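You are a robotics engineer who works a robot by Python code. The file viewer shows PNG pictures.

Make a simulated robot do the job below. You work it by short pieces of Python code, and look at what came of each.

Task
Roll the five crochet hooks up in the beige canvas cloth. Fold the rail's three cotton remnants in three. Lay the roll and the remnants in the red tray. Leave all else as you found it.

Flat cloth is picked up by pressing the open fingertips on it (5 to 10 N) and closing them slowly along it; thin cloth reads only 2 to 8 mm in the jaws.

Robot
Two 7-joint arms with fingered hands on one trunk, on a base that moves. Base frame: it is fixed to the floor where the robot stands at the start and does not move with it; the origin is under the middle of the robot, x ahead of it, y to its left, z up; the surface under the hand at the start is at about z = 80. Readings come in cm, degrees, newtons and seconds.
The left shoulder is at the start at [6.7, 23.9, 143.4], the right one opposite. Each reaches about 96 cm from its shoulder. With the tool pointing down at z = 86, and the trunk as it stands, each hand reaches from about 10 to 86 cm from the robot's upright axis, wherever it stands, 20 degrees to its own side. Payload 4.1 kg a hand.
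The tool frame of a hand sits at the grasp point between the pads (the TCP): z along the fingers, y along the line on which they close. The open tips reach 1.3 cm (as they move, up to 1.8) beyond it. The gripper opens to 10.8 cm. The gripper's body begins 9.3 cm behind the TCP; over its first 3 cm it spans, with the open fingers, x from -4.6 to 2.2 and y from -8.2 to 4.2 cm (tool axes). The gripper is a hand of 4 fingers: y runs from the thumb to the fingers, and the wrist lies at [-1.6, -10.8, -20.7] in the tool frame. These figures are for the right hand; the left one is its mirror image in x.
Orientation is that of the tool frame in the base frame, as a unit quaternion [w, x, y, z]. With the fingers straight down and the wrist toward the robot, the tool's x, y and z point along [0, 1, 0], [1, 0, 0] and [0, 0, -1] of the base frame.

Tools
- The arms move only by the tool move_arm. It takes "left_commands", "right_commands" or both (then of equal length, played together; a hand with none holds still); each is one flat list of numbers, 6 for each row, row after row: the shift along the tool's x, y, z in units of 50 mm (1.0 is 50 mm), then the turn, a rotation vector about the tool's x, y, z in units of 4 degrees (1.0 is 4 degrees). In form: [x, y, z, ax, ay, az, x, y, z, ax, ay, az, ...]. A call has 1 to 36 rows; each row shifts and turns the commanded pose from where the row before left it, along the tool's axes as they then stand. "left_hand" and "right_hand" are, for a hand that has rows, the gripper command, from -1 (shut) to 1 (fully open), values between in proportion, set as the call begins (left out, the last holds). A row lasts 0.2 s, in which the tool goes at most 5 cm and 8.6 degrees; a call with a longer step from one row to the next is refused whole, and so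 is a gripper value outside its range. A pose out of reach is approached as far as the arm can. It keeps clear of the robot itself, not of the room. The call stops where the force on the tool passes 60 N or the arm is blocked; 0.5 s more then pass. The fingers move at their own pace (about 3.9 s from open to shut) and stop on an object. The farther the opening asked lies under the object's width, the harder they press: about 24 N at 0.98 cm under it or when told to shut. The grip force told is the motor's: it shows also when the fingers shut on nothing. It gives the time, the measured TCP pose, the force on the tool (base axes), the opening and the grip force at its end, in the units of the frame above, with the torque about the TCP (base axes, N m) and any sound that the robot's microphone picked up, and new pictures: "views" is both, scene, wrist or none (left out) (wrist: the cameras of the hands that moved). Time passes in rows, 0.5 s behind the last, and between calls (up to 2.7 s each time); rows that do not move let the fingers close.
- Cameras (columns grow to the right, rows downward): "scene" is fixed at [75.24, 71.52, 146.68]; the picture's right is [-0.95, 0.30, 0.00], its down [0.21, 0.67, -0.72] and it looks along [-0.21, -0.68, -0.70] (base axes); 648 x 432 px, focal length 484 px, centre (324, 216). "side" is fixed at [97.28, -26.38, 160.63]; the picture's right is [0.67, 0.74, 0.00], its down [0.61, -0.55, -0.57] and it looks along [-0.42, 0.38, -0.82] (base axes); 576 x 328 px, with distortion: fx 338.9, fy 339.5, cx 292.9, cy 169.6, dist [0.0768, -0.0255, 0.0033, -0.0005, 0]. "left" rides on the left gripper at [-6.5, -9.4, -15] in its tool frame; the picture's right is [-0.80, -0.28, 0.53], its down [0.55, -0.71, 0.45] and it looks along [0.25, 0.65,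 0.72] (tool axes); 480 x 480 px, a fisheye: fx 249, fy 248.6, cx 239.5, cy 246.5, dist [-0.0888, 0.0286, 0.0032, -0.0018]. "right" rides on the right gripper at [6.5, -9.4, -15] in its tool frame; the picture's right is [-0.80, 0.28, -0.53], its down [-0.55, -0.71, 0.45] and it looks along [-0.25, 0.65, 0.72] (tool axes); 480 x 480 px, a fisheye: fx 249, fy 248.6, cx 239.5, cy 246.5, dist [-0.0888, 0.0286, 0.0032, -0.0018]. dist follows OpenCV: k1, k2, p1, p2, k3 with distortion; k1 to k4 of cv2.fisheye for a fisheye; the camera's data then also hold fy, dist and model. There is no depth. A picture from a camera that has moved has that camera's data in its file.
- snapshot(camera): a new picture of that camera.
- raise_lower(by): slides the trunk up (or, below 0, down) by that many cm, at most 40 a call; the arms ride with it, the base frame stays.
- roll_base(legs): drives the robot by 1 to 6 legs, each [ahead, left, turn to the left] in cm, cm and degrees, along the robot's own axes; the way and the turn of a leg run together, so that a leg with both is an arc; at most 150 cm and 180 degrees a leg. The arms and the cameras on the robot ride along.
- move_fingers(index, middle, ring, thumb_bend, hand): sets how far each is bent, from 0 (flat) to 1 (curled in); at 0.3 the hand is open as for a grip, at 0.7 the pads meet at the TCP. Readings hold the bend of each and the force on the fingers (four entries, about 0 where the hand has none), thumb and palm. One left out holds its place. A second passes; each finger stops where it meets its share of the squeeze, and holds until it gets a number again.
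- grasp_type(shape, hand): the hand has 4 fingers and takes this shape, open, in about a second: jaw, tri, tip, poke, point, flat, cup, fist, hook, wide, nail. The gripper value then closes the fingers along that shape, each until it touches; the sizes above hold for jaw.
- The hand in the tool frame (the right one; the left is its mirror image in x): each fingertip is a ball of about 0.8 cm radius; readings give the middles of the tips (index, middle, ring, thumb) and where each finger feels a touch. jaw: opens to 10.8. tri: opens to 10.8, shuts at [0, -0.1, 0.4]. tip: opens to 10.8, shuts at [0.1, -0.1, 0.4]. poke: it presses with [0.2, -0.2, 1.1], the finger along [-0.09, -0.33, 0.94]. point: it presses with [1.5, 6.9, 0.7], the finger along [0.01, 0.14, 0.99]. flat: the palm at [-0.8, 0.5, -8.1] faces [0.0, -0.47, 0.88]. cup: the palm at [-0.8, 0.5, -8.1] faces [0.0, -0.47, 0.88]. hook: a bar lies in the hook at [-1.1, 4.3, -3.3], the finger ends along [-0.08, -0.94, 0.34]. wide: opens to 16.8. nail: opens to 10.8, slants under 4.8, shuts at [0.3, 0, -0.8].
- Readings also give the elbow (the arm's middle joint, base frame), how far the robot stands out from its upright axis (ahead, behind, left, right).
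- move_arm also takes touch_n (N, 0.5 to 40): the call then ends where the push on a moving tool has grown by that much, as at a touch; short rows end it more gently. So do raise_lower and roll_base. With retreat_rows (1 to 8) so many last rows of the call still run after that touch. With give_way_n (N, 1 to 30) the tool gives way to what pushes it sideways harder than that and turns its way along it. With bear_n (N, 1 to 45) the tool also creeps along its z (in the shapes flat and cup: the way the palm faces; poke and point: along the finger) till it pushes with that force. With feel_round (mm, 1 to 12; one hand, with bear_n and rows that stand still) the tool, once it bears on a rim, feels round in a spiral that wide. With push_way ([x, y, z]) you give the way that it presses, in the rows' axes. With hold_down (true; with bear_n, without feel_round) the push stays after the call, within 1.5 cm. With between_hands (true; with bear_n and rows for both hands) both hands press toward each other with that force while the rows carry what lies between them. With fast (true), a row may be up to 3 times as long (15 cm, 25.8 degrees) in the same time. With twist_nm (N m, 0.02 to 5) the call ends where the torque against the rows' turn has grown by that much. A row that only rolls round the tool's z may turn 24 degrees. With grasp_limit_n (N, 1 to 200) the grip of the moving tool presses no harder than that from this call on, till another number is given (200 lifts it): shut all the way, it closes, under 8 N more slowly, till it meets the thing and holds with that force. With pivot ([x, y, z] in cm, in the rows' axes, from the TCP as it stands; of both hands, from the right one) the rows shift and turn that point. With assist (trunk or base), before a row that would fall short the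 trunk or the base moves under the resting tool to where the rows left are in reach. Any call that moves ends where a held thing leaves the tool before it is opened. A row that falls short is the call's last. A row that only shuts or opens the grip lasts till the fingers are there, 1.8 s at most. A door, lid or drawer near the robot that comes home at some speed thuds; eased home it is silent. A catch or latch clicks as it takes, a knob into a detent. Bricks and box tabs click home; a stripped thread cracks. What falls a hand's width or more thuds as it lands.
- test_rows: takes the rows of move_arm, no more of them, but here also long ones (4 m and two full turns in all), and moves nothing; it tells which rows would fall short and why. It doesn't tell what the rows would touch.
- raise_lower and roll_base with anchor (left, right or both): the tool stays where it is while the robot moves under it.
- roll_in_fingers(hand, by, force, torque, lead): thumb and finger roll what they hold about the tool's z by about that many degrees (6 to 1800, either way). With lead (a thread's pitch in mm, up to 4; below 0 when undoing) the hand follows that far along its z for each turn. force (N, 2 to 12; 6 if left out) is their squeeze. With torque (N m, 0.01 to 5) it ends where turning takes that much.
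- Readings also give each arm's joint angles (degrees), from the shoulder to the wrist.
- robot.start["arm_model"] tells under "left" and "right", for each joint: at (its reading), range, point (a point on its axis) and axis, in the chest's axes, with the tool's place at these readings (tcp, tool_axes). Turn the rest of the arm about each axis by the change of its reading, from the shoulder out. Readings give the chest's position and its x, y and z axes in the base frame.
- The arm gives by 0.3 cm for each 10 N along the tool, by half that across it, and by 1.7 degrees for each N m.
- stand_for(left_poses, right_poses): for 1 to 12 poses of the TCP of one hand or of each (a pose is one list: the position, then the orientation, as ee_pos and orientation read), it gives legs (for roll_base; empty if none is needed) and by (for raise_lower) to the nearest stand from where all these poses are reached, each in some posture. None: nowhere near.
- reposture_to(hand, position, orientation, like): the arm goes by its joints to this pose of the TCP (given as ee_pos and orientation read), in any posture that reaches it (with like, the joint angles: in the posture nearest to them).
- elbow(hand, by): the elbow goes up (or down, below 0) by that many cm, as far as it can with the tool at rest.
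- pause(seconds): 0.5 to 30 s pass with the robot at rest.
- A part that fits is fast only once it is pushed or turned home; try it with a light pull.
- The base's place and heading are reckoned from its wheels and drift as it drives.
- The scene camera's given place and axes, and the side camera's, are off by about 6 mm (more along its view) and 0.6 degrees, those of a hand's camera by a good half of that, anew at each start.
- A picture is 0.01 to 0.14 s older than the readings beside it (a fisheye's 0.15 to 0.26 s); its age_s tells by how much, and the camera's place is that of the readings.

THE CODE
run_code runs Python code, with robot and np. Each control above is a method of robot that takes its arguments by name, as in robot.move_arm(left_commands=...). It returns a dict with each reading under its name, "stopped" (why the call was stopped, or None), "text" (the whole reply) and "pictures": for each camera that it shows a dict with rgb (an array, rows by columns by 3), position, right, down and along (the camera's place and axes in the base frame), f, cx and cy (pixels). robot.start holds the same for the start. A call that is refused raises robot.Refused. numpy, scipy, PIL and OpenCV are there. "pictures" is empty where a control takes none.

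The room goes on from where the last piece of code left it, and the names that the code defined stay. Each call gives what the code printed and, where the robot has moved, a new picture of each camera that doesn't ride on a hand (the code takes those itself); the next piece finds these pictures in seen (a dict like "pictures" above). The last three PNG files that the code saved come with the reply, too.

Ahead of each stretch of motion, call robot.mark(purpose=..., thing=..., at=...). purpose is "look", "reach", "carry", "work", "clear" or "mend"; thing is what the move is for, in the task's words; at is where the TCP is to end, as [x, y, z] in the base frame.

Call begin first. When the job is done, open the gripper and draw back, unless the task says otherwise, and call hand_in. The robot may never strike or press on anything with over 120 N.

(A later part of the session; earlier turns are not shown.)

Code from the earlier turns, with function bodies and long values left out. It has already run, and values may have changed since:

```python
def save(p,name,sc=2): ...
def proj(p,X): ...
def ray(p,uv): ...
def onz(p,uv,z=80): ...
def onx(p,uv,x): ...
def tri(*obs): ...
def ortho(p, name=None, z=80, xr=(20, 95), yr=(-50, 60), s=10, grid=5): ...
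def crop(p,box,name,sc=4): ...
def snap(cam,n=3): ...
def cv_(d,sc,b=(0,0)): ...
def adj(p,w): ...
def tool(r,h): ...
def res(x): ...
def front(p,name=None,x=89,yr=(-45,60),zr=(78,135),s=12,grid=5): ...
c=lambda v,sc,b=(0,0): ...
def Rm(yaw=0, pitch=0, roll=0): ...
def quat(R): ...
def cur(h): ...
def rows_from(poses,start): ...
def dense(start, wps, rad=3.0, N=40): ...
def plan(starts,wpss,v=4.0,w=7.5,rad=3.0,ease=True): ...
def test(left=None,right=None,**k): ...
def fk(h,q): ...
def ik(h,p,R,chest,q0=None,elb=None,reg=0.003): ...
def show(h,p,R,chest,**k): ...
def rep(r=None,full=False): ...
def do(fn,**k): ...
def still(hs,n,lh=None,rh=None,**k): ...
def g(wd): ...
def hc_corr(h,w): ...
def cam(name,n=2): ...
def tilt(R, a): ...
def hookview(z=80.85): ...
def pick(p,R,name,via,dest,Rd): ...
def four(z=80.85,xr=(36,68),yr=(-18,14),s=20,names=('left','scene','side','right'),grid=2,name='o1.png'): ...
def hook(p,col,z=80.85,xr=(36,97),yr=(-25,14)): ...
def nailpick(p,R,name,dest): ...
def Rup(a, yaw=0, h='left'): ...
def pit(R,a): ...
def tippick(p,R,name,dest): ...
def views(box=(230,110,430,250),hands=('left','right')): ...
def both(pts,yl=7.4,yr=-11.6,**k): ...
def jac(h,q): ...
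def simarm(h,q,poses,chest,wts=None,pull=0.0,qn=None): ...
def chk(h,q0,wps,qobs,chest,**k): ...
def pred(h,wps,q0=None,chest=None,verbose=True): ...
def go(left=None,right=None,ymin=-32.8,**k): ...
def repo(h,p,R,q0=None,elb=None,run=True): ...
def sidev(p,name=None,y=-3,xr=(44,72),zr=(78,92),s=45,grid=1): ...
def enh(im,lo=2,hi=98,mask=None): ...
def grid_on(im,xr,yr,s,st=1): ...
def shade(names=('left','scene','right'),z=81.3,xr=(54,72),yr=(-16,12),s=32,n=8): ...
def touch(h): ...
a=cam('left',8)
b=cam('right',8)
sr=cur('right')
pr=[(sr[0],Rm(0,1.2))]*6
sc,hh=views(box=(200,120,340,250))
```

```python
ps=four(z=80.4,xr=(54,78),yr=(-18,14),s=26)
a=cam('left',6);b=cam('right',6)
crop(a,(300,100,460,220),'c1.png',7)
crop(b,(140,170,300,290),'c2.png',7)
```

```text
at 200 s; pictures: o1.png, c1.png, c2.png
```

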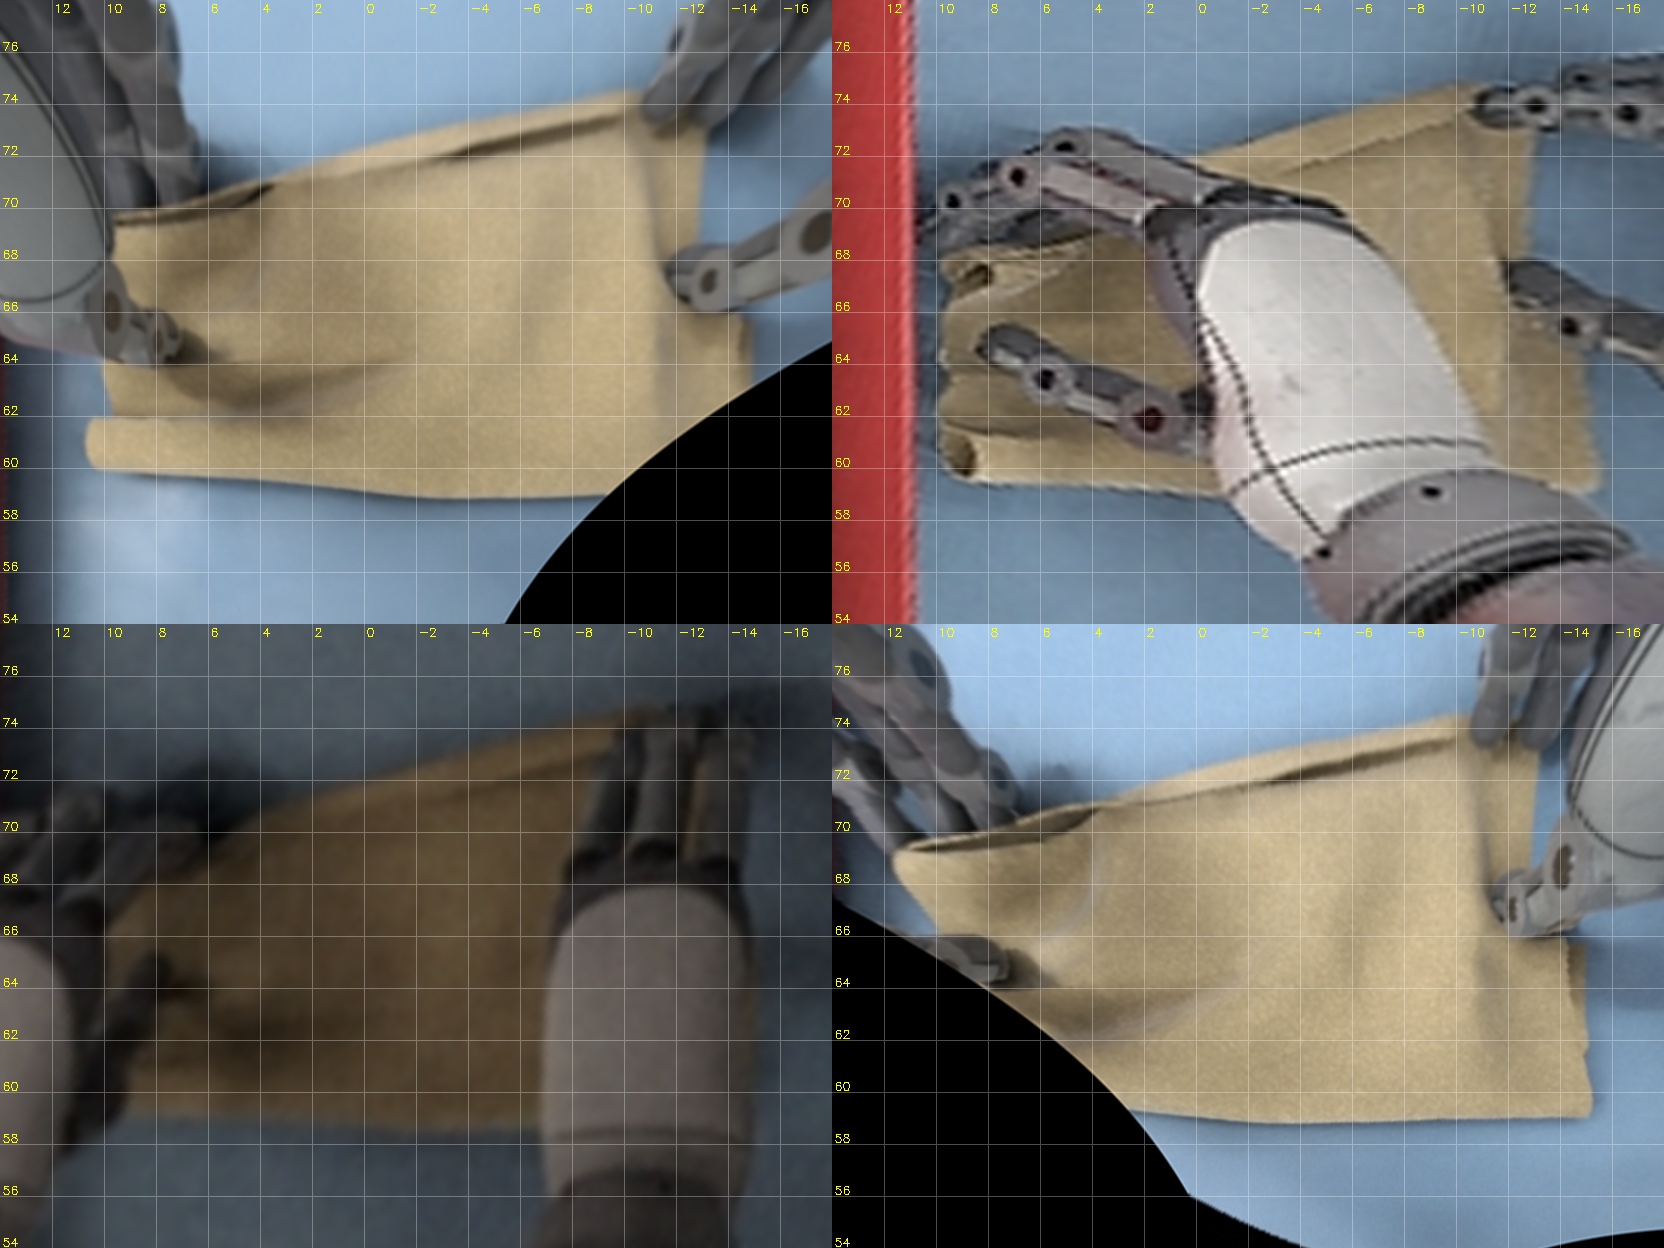

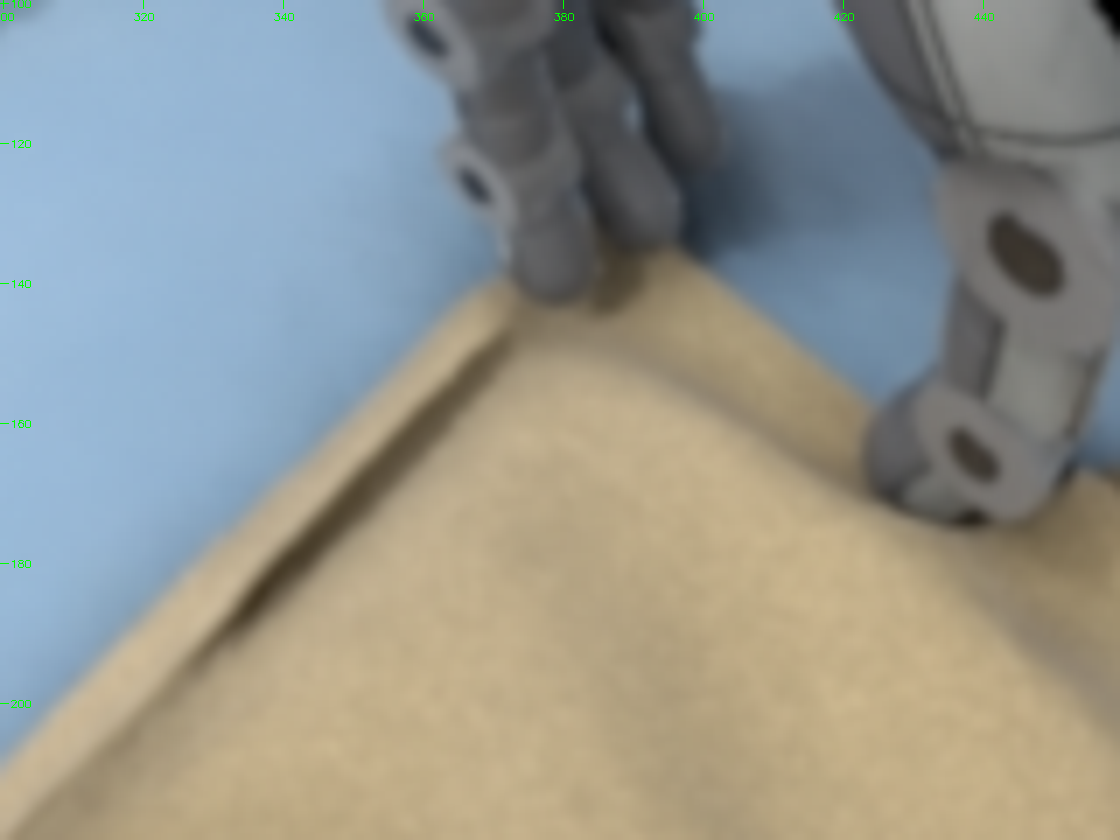

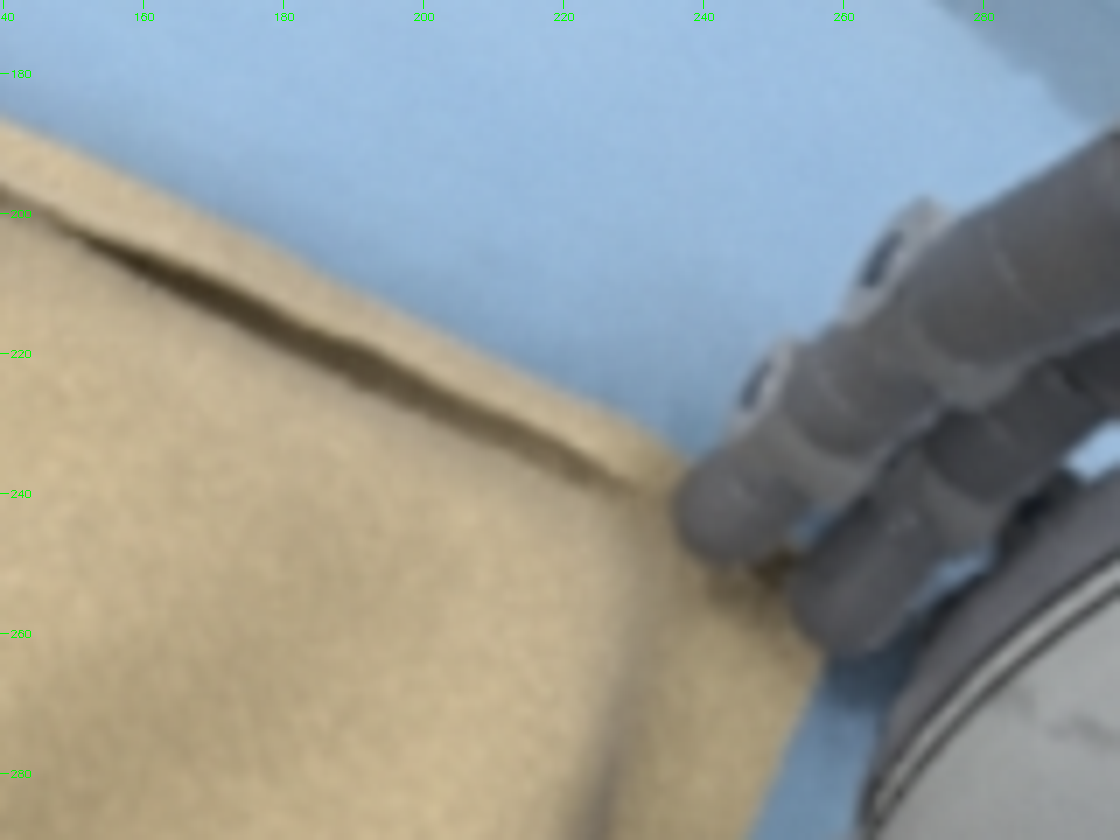

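```python
r=do('move_fingers',index=0.24,middle=0.24,ring=0.24,hand='right')
r=do('pause',seconds=0.6)
rep(full=True);touch('right')
ps=four(z=80.4,xr=(54,80),yr=(-18,14),s=24)
a=cam('left',4);b=cam('right',4)
crop(a,(300,80,460,220),'c1.png',6)
crop(b,(140,150,300,290),'c2.png',6)
```

```text
> right_touch: [-, -, -, [0.37, -1.7, 1.26]]
   > right_touch: [-, -, -, [0.37, -1.66, 1.14]]
t 201.8 stopped: None | base [10.72, 0.05, -0.1] chest [10.71, -0.06, 143.34] out [67.0, 29.0, 42.0, 36.0]
  left [67.17  7.52 81.33] F [1.0, 2.2, 7.2] w 3.45 gf 0.7 ff [0.0, 0.0, 0.0, 0.0, 0.0, 0.0] elb [35.5, 34.3, 110.8] q [24.5, 22.2, -67.2, 82.0, -6.0, -59.5, 78.4]
     tips [[69.57, 6.67, 80.94], [69.69, 8.56, 80.93], [69.19, 10.31, 81.24], [64.8, 7.59, 81.15]] tool [[-0.83, 2.41, 0.39], [1.06, 2.51, 0.4], [2.8, 2.0, 0.1], [0.05, -2.37, 0.18]] [0.58, 0.57, 0.61, 0.58]
  right [ 68.97 -12.1   81.22] F [-1.7, -1.0, 12.0] w 7.0 gf 1.0 ff [0.0, 0.0, 0.0, 0.0, 2.3, 0.0] elb [27.6, -27.9, 106.4] q [11.0, 9.2, -36.6, 78.9, -13.2, -53.6, 47.4]
     tips [[75.9, -11.21, 81.28], [76.25, -13.1, 80.98], [76.19, -14.86, 81.64], [67.31, -12.03, 81.12]] tool [[0.91, 6.93, 0.03], [-0.98, 7.28, 0.33], [-2.74, 7.23, -0.32], [0.07, -1.66, 0.08]] [0.27, 0.24, 0.24, 0.45]
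right touch [('thumb', [67.33, -11.73, 80.06])] [0.0, 0.0, 0.0, 0.0, 2.3, 0.0]
at 202 s; pictures: scene, side, o1.png, c1.png, c2.png
```

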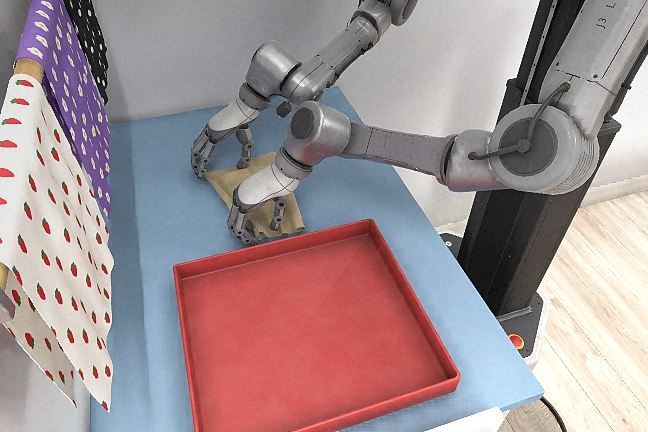

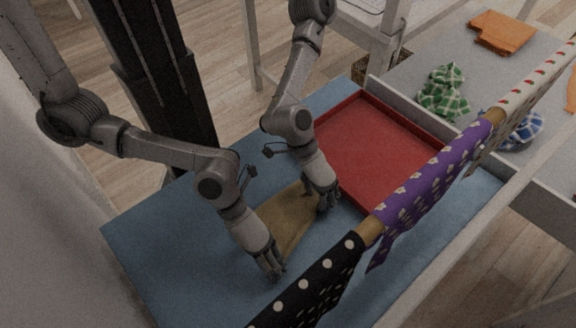

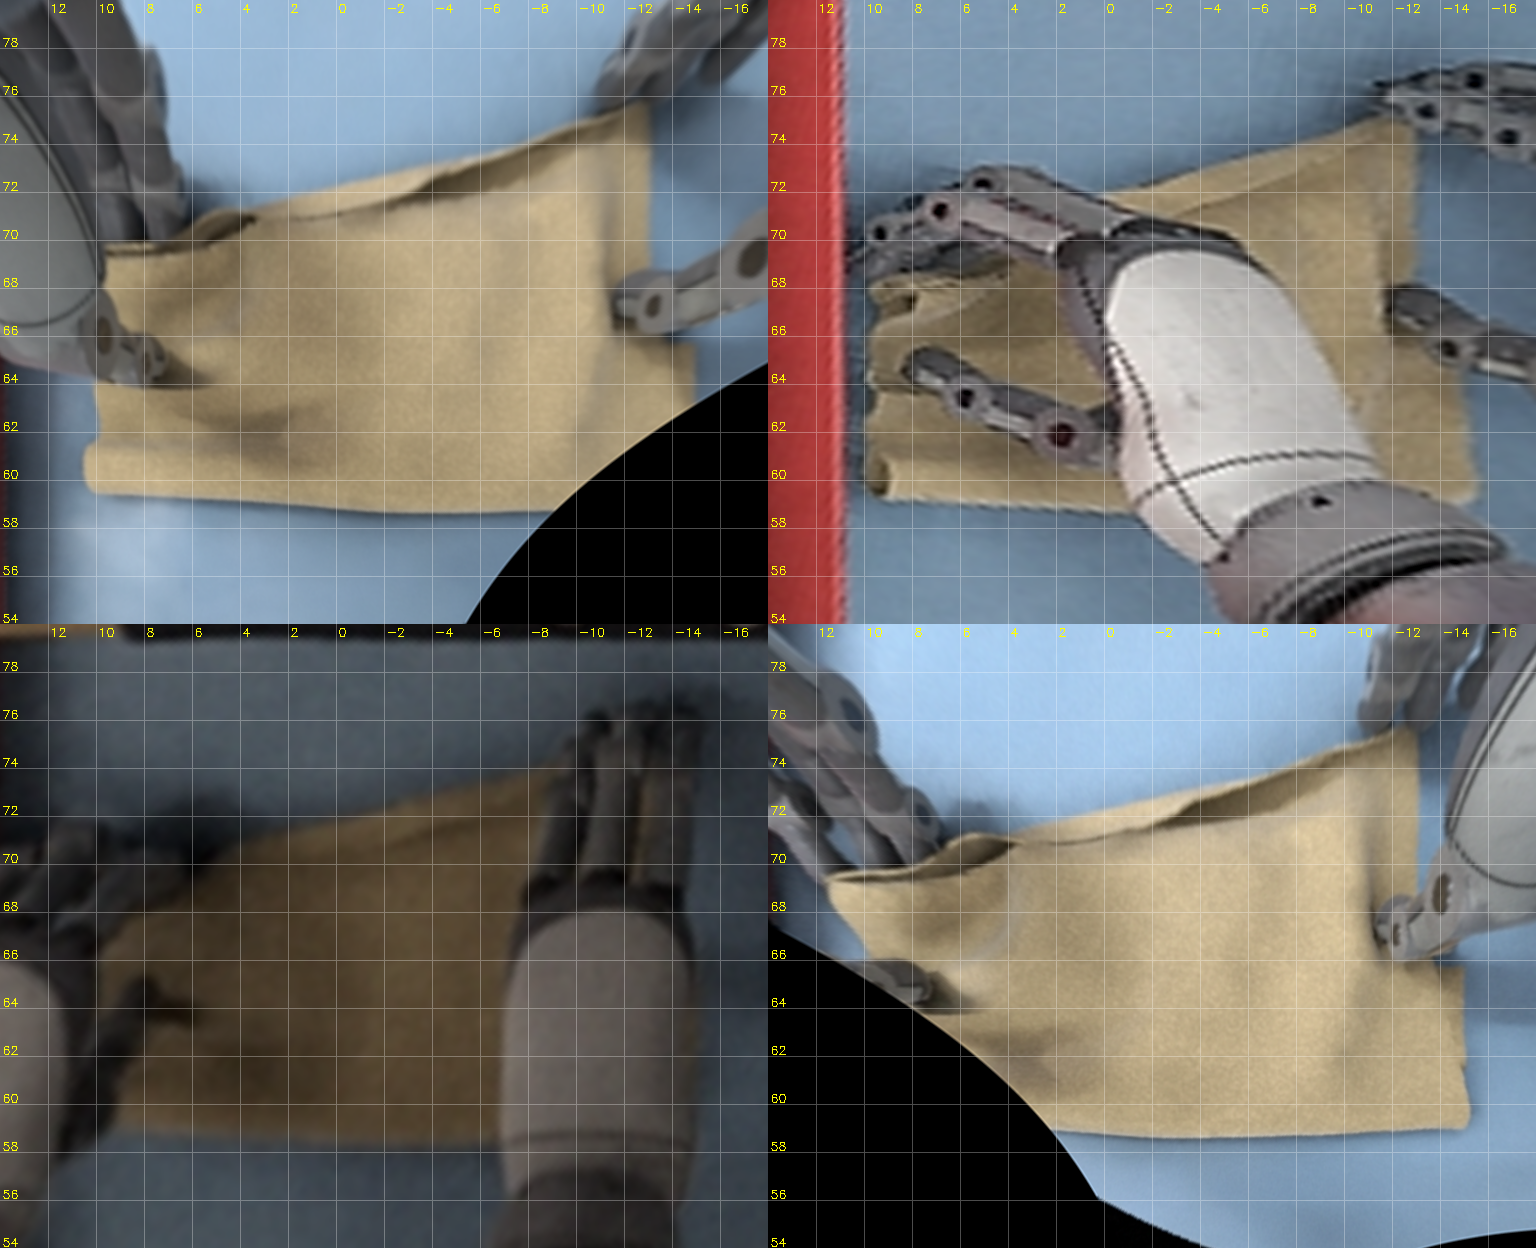

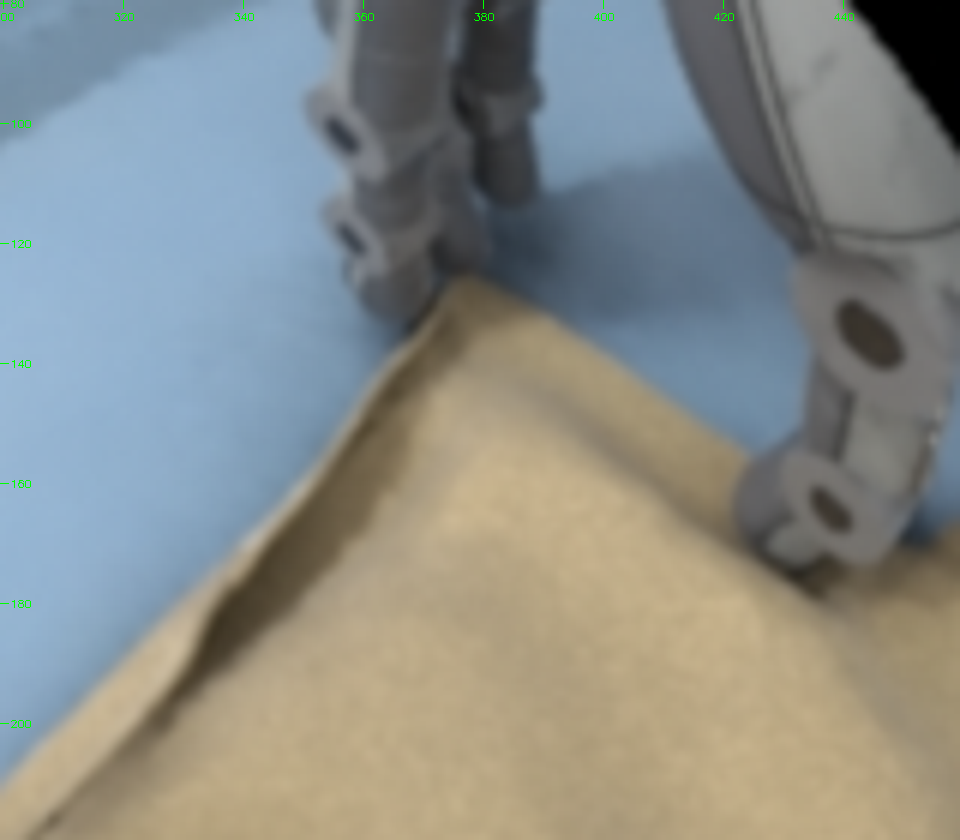

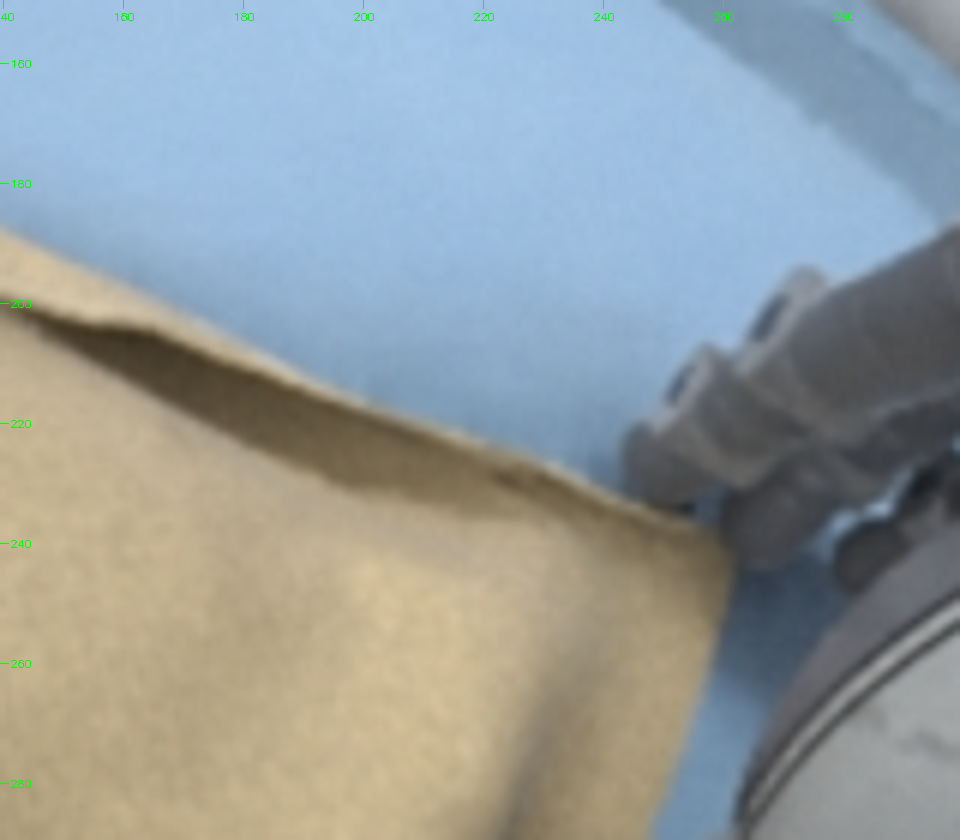

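```python
r=do('move_fingers',index=0.3,middle=0.3,ring=0.3,hand='left')
r=do('pause',seconds=1.6)
rep(full=True);touch('left')
ps=four(z=80.4,xr=(54,80),yr=(-18,14),s=24)
sc,hh=views(box=(190,120,330,260))
```

```text
> left_touch: [-, [1.04, 4.11, 1.34], -, -]
   > right_touch: [-, -, -, [0.46, -1.72, 1.14]]
   > right_touch: [-, -, -, [0.39, -1.69, 1.16]]
t 204.7 stopped: None | base [10.72, 0.05, -0.1] chest [10.7, -0.04, 143.34] out [67.0, 29.0, 42.0, 36.0]
  left [67.18  7.58 81.36] F [0.9, 3.1, 8.5] w 6.84 gf 0.0 ff [0.1, 0.1, 0.0, 0.0, 0.0, 0.0] elb [35.6, 34.4, 110.8] q [24.5, 22.2, -67.2, 82.1, -5.9, -59.6, 78.3]
     tips [[73.07, 6.77, 80.95], [73.36, 8.56, 80.93], [73.4, 10.32, 81.38], [64.71, 7.72, 81.08]] tool [[-0.77, 5.9, 0.4], [1.02, 6.17, 0.43], [2.78, 6.2, -0.02], [0.12, -2.47, 0.28]] [0.31, 0.3, 0.3, 0.47]
  right [ 68.97 -12.1   81.22] F [-1.5, -1.3, 12.1] w 7.06 gf 1.1 ff [0.0, 0.0, 0.1, 0.0, 2.3, 0.1] elb [27.6, -27.9, 106.4] q [11.1, 9.2, -36.6, 78.9, -13.2, -53.6, 47.4]
     tips [[75.92, -11.22, 81.19], [76.25, -13.1, 80.98], [76.19, -14.86, 81.64], [67.31, -12.03, 81.12]] tool [[0.9, 6.95, 0.12], [-0.98, 7.28, 0.33], [-2.74, 7.23, -0.32], [0.07, -1.66, 0.08]] [0.25, 0.24, 0.24, 0.45]
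left touch [] [0.1, 0.1, 0.0, 0.0, 0.0, 0.0]
at 205 s; pictures: scene, side, o1.png, c1.png, l.png
```

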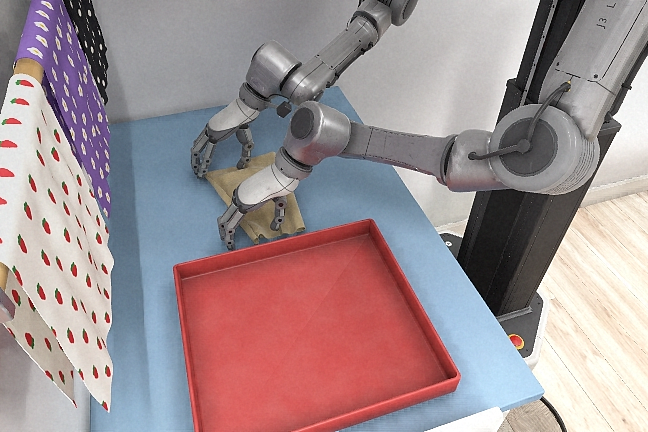

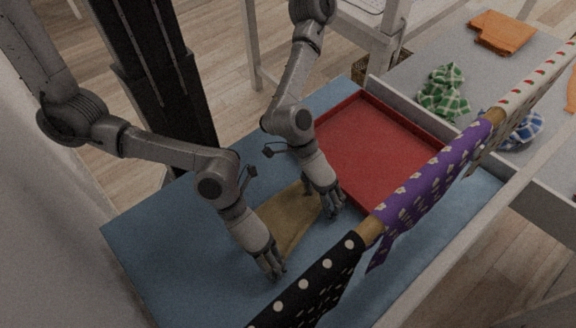

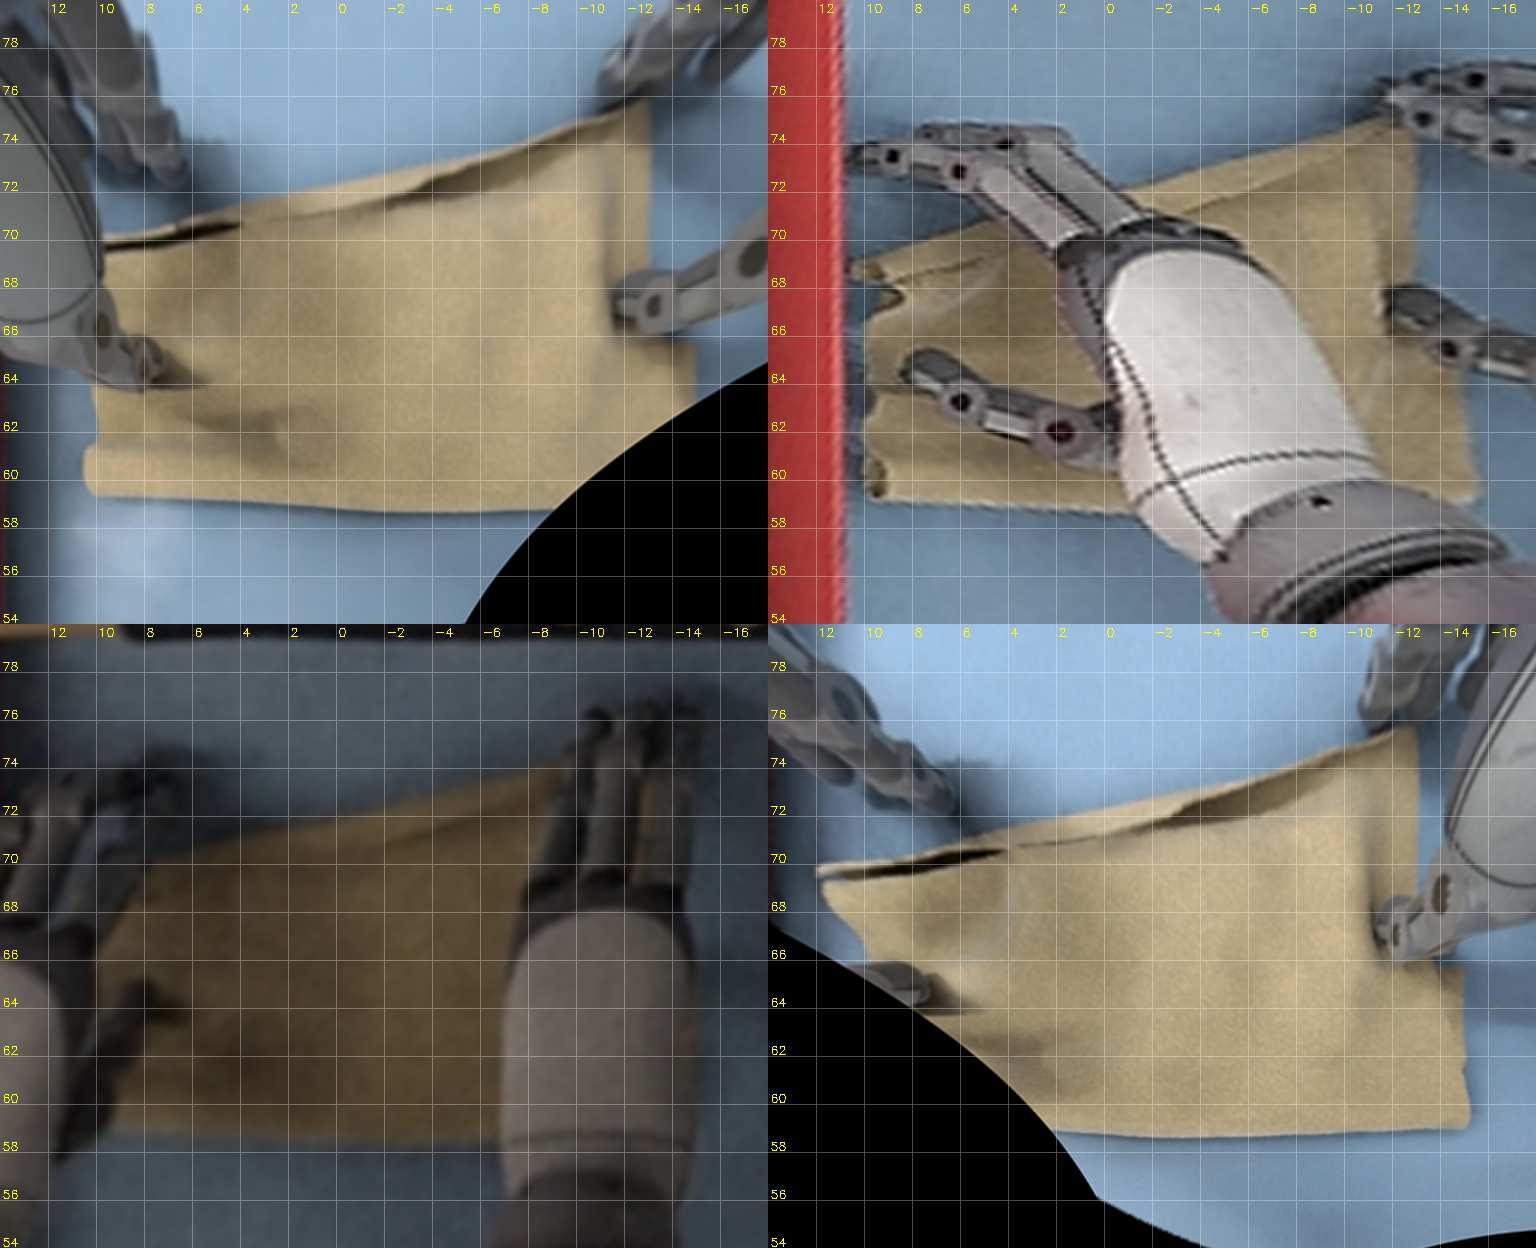

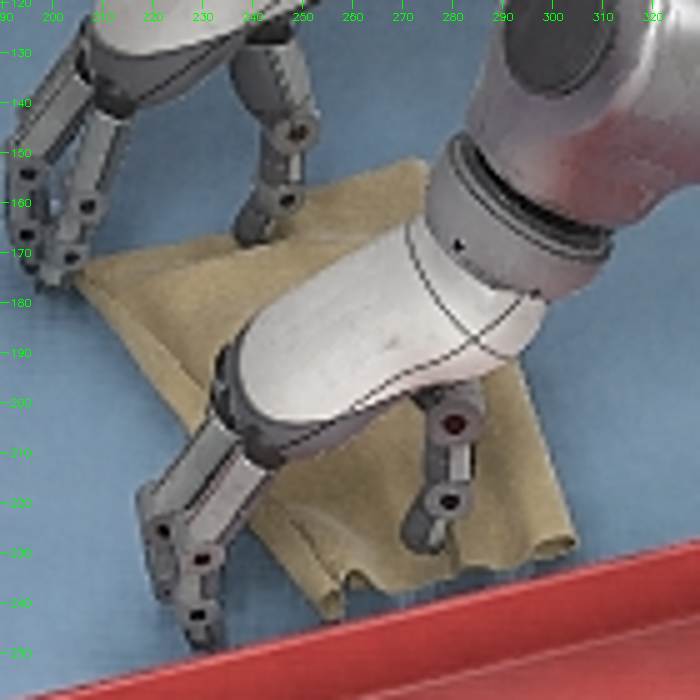

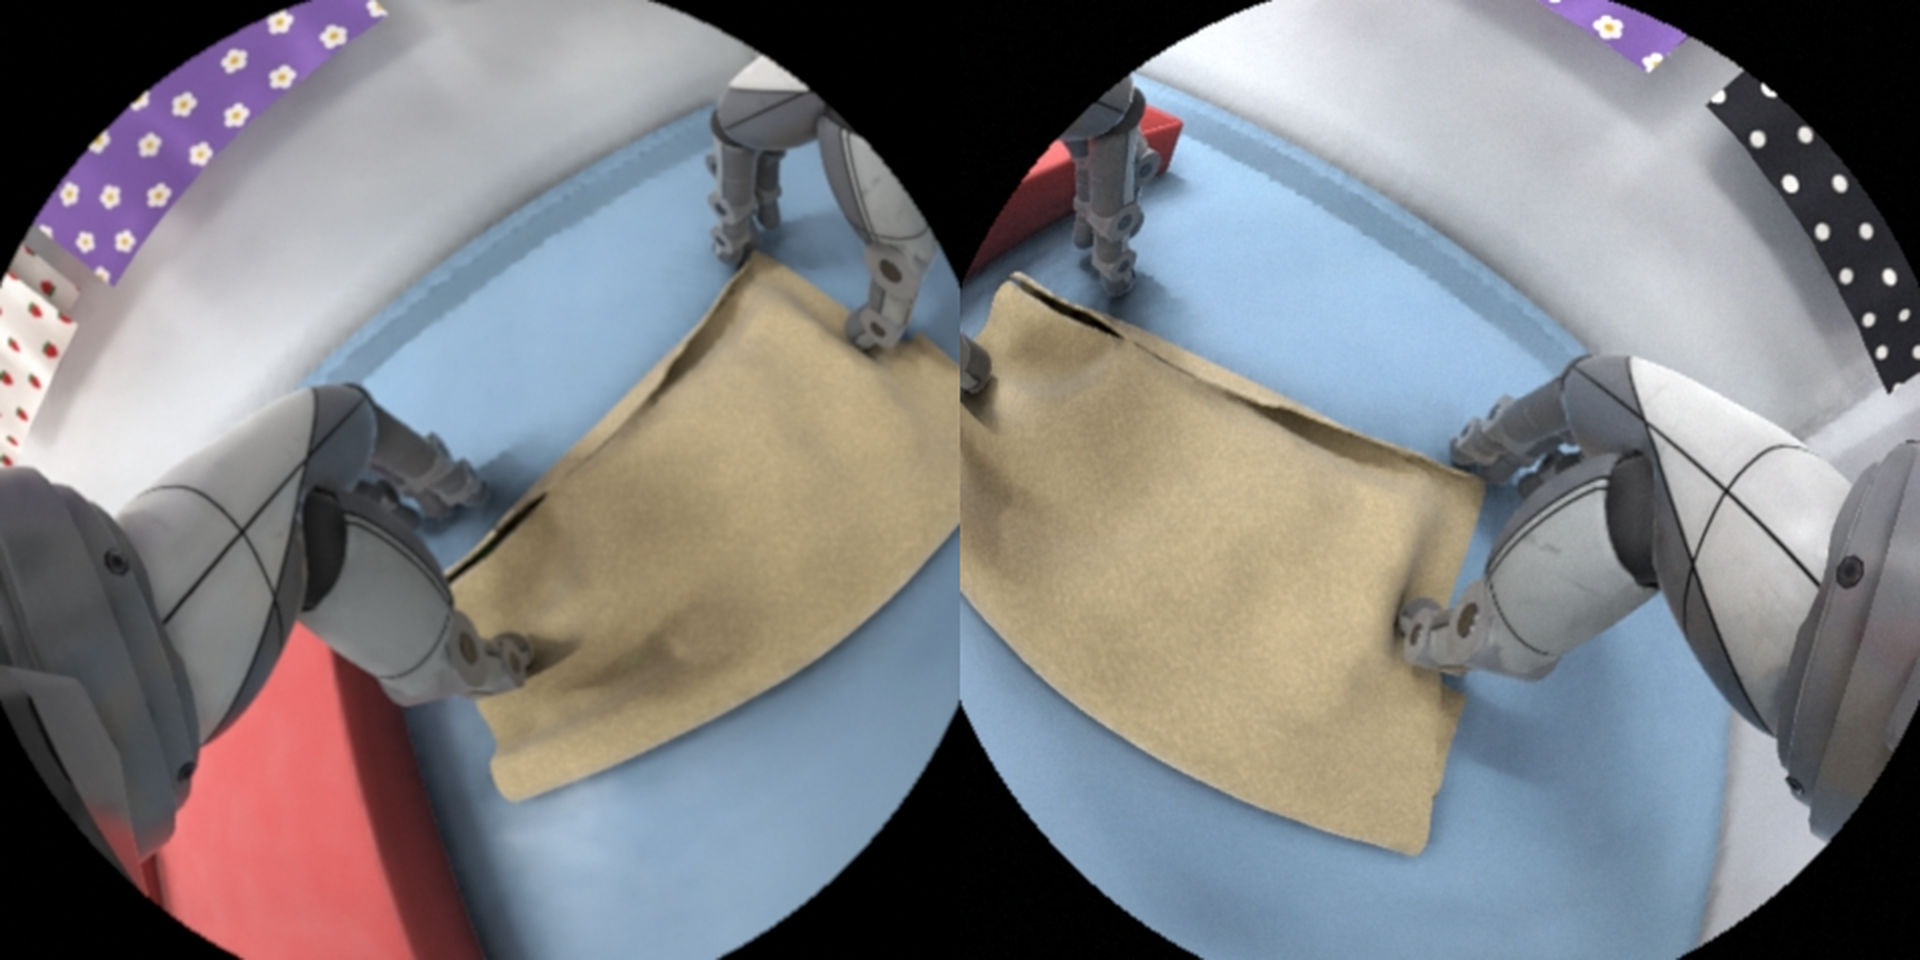

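```python
robot.mark(purpose='mend',thing='turned-back hem of the beige canvas cloth',at=[67.2,7.3,81.4])
r=go(left=[((67.2,7.4,84.2),Rm(0,0.6))],v=1.2)
r=do('move_fingers',index=0.68,middle=0.68,ring=0.68,hand='left')
r=do('pause',seconds=1.8)
rep(full=True)
ps=four(z=81.5,xr=(54,80),yr=(-18,14),s=24)
sc,hh=views(box=(190,120,330,260))
```

```text
> right_touch: [-, -, -, [0.4, -1.69, 1.21]]
   > right_touch: [-, -, -, [0.37, -1.65, 1.21]]
   > right_touch: [-, -, -, [0.42, -1.72, 1.22]]
t 209.6 stopped: None | base [10.72, 0.05, -0.1] chest [10.8, -0.02, 143.34] out [67.0, 29.0, 43.0, 36.0]
  left [67.18  7.39 83.8 ] F [-0.5, 0.8, -0.5] w 3.06 gf 0.1 ff [0.0, 0.0, 0.0, 0.1, 0.0, 0.0] elb [35.5, 35.0, 111.0] q [24.3, 23.2, -66.0, 86.9, -6.0, -63.1, 77.4]
     tips [[69.1, 6.39, 83.0], [68.25, 8.38, 83.5], [68.27, 10.22, 83.84], [64.68, 7.6, 83.54]] tool [[-0.99, 1.91, 0.83], [0.99, 1.06, 0.32], [2.83, 1.08, -0.02], [0.2, -2.5, 0.22]] [0.57, 0.68, 0.68, 0.58]
  right [ 69.   -12.09  81.22] F [-2.3, -1.1, 12.8] w 7.11 gf 1.6 ff [0.0, 0.0, 0.1, 0.0, 2.7, 0.0] elb [27.6, -27.9, 106.4] q [11.0, 9.2, -36.6, 79.1, -13.2, -53.7, 47.4]
     tips [[75.95, -11.21, 81.19], [76.28, -13.09, 80.98], [76.22, -14.85, 81.64], [67.4, -12.13, 80.94]] tool [[0.9, 6.95, 0.12], [-0.98, 7.28, 0.33], [-2.74, 7.23, -0.32], [-0.04, -1.6, 0.26]] [0.25, 0.24, 0.24, 0.45]
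at 210 s; pictures: scene, side, o1.png, c1.png, l.png
```

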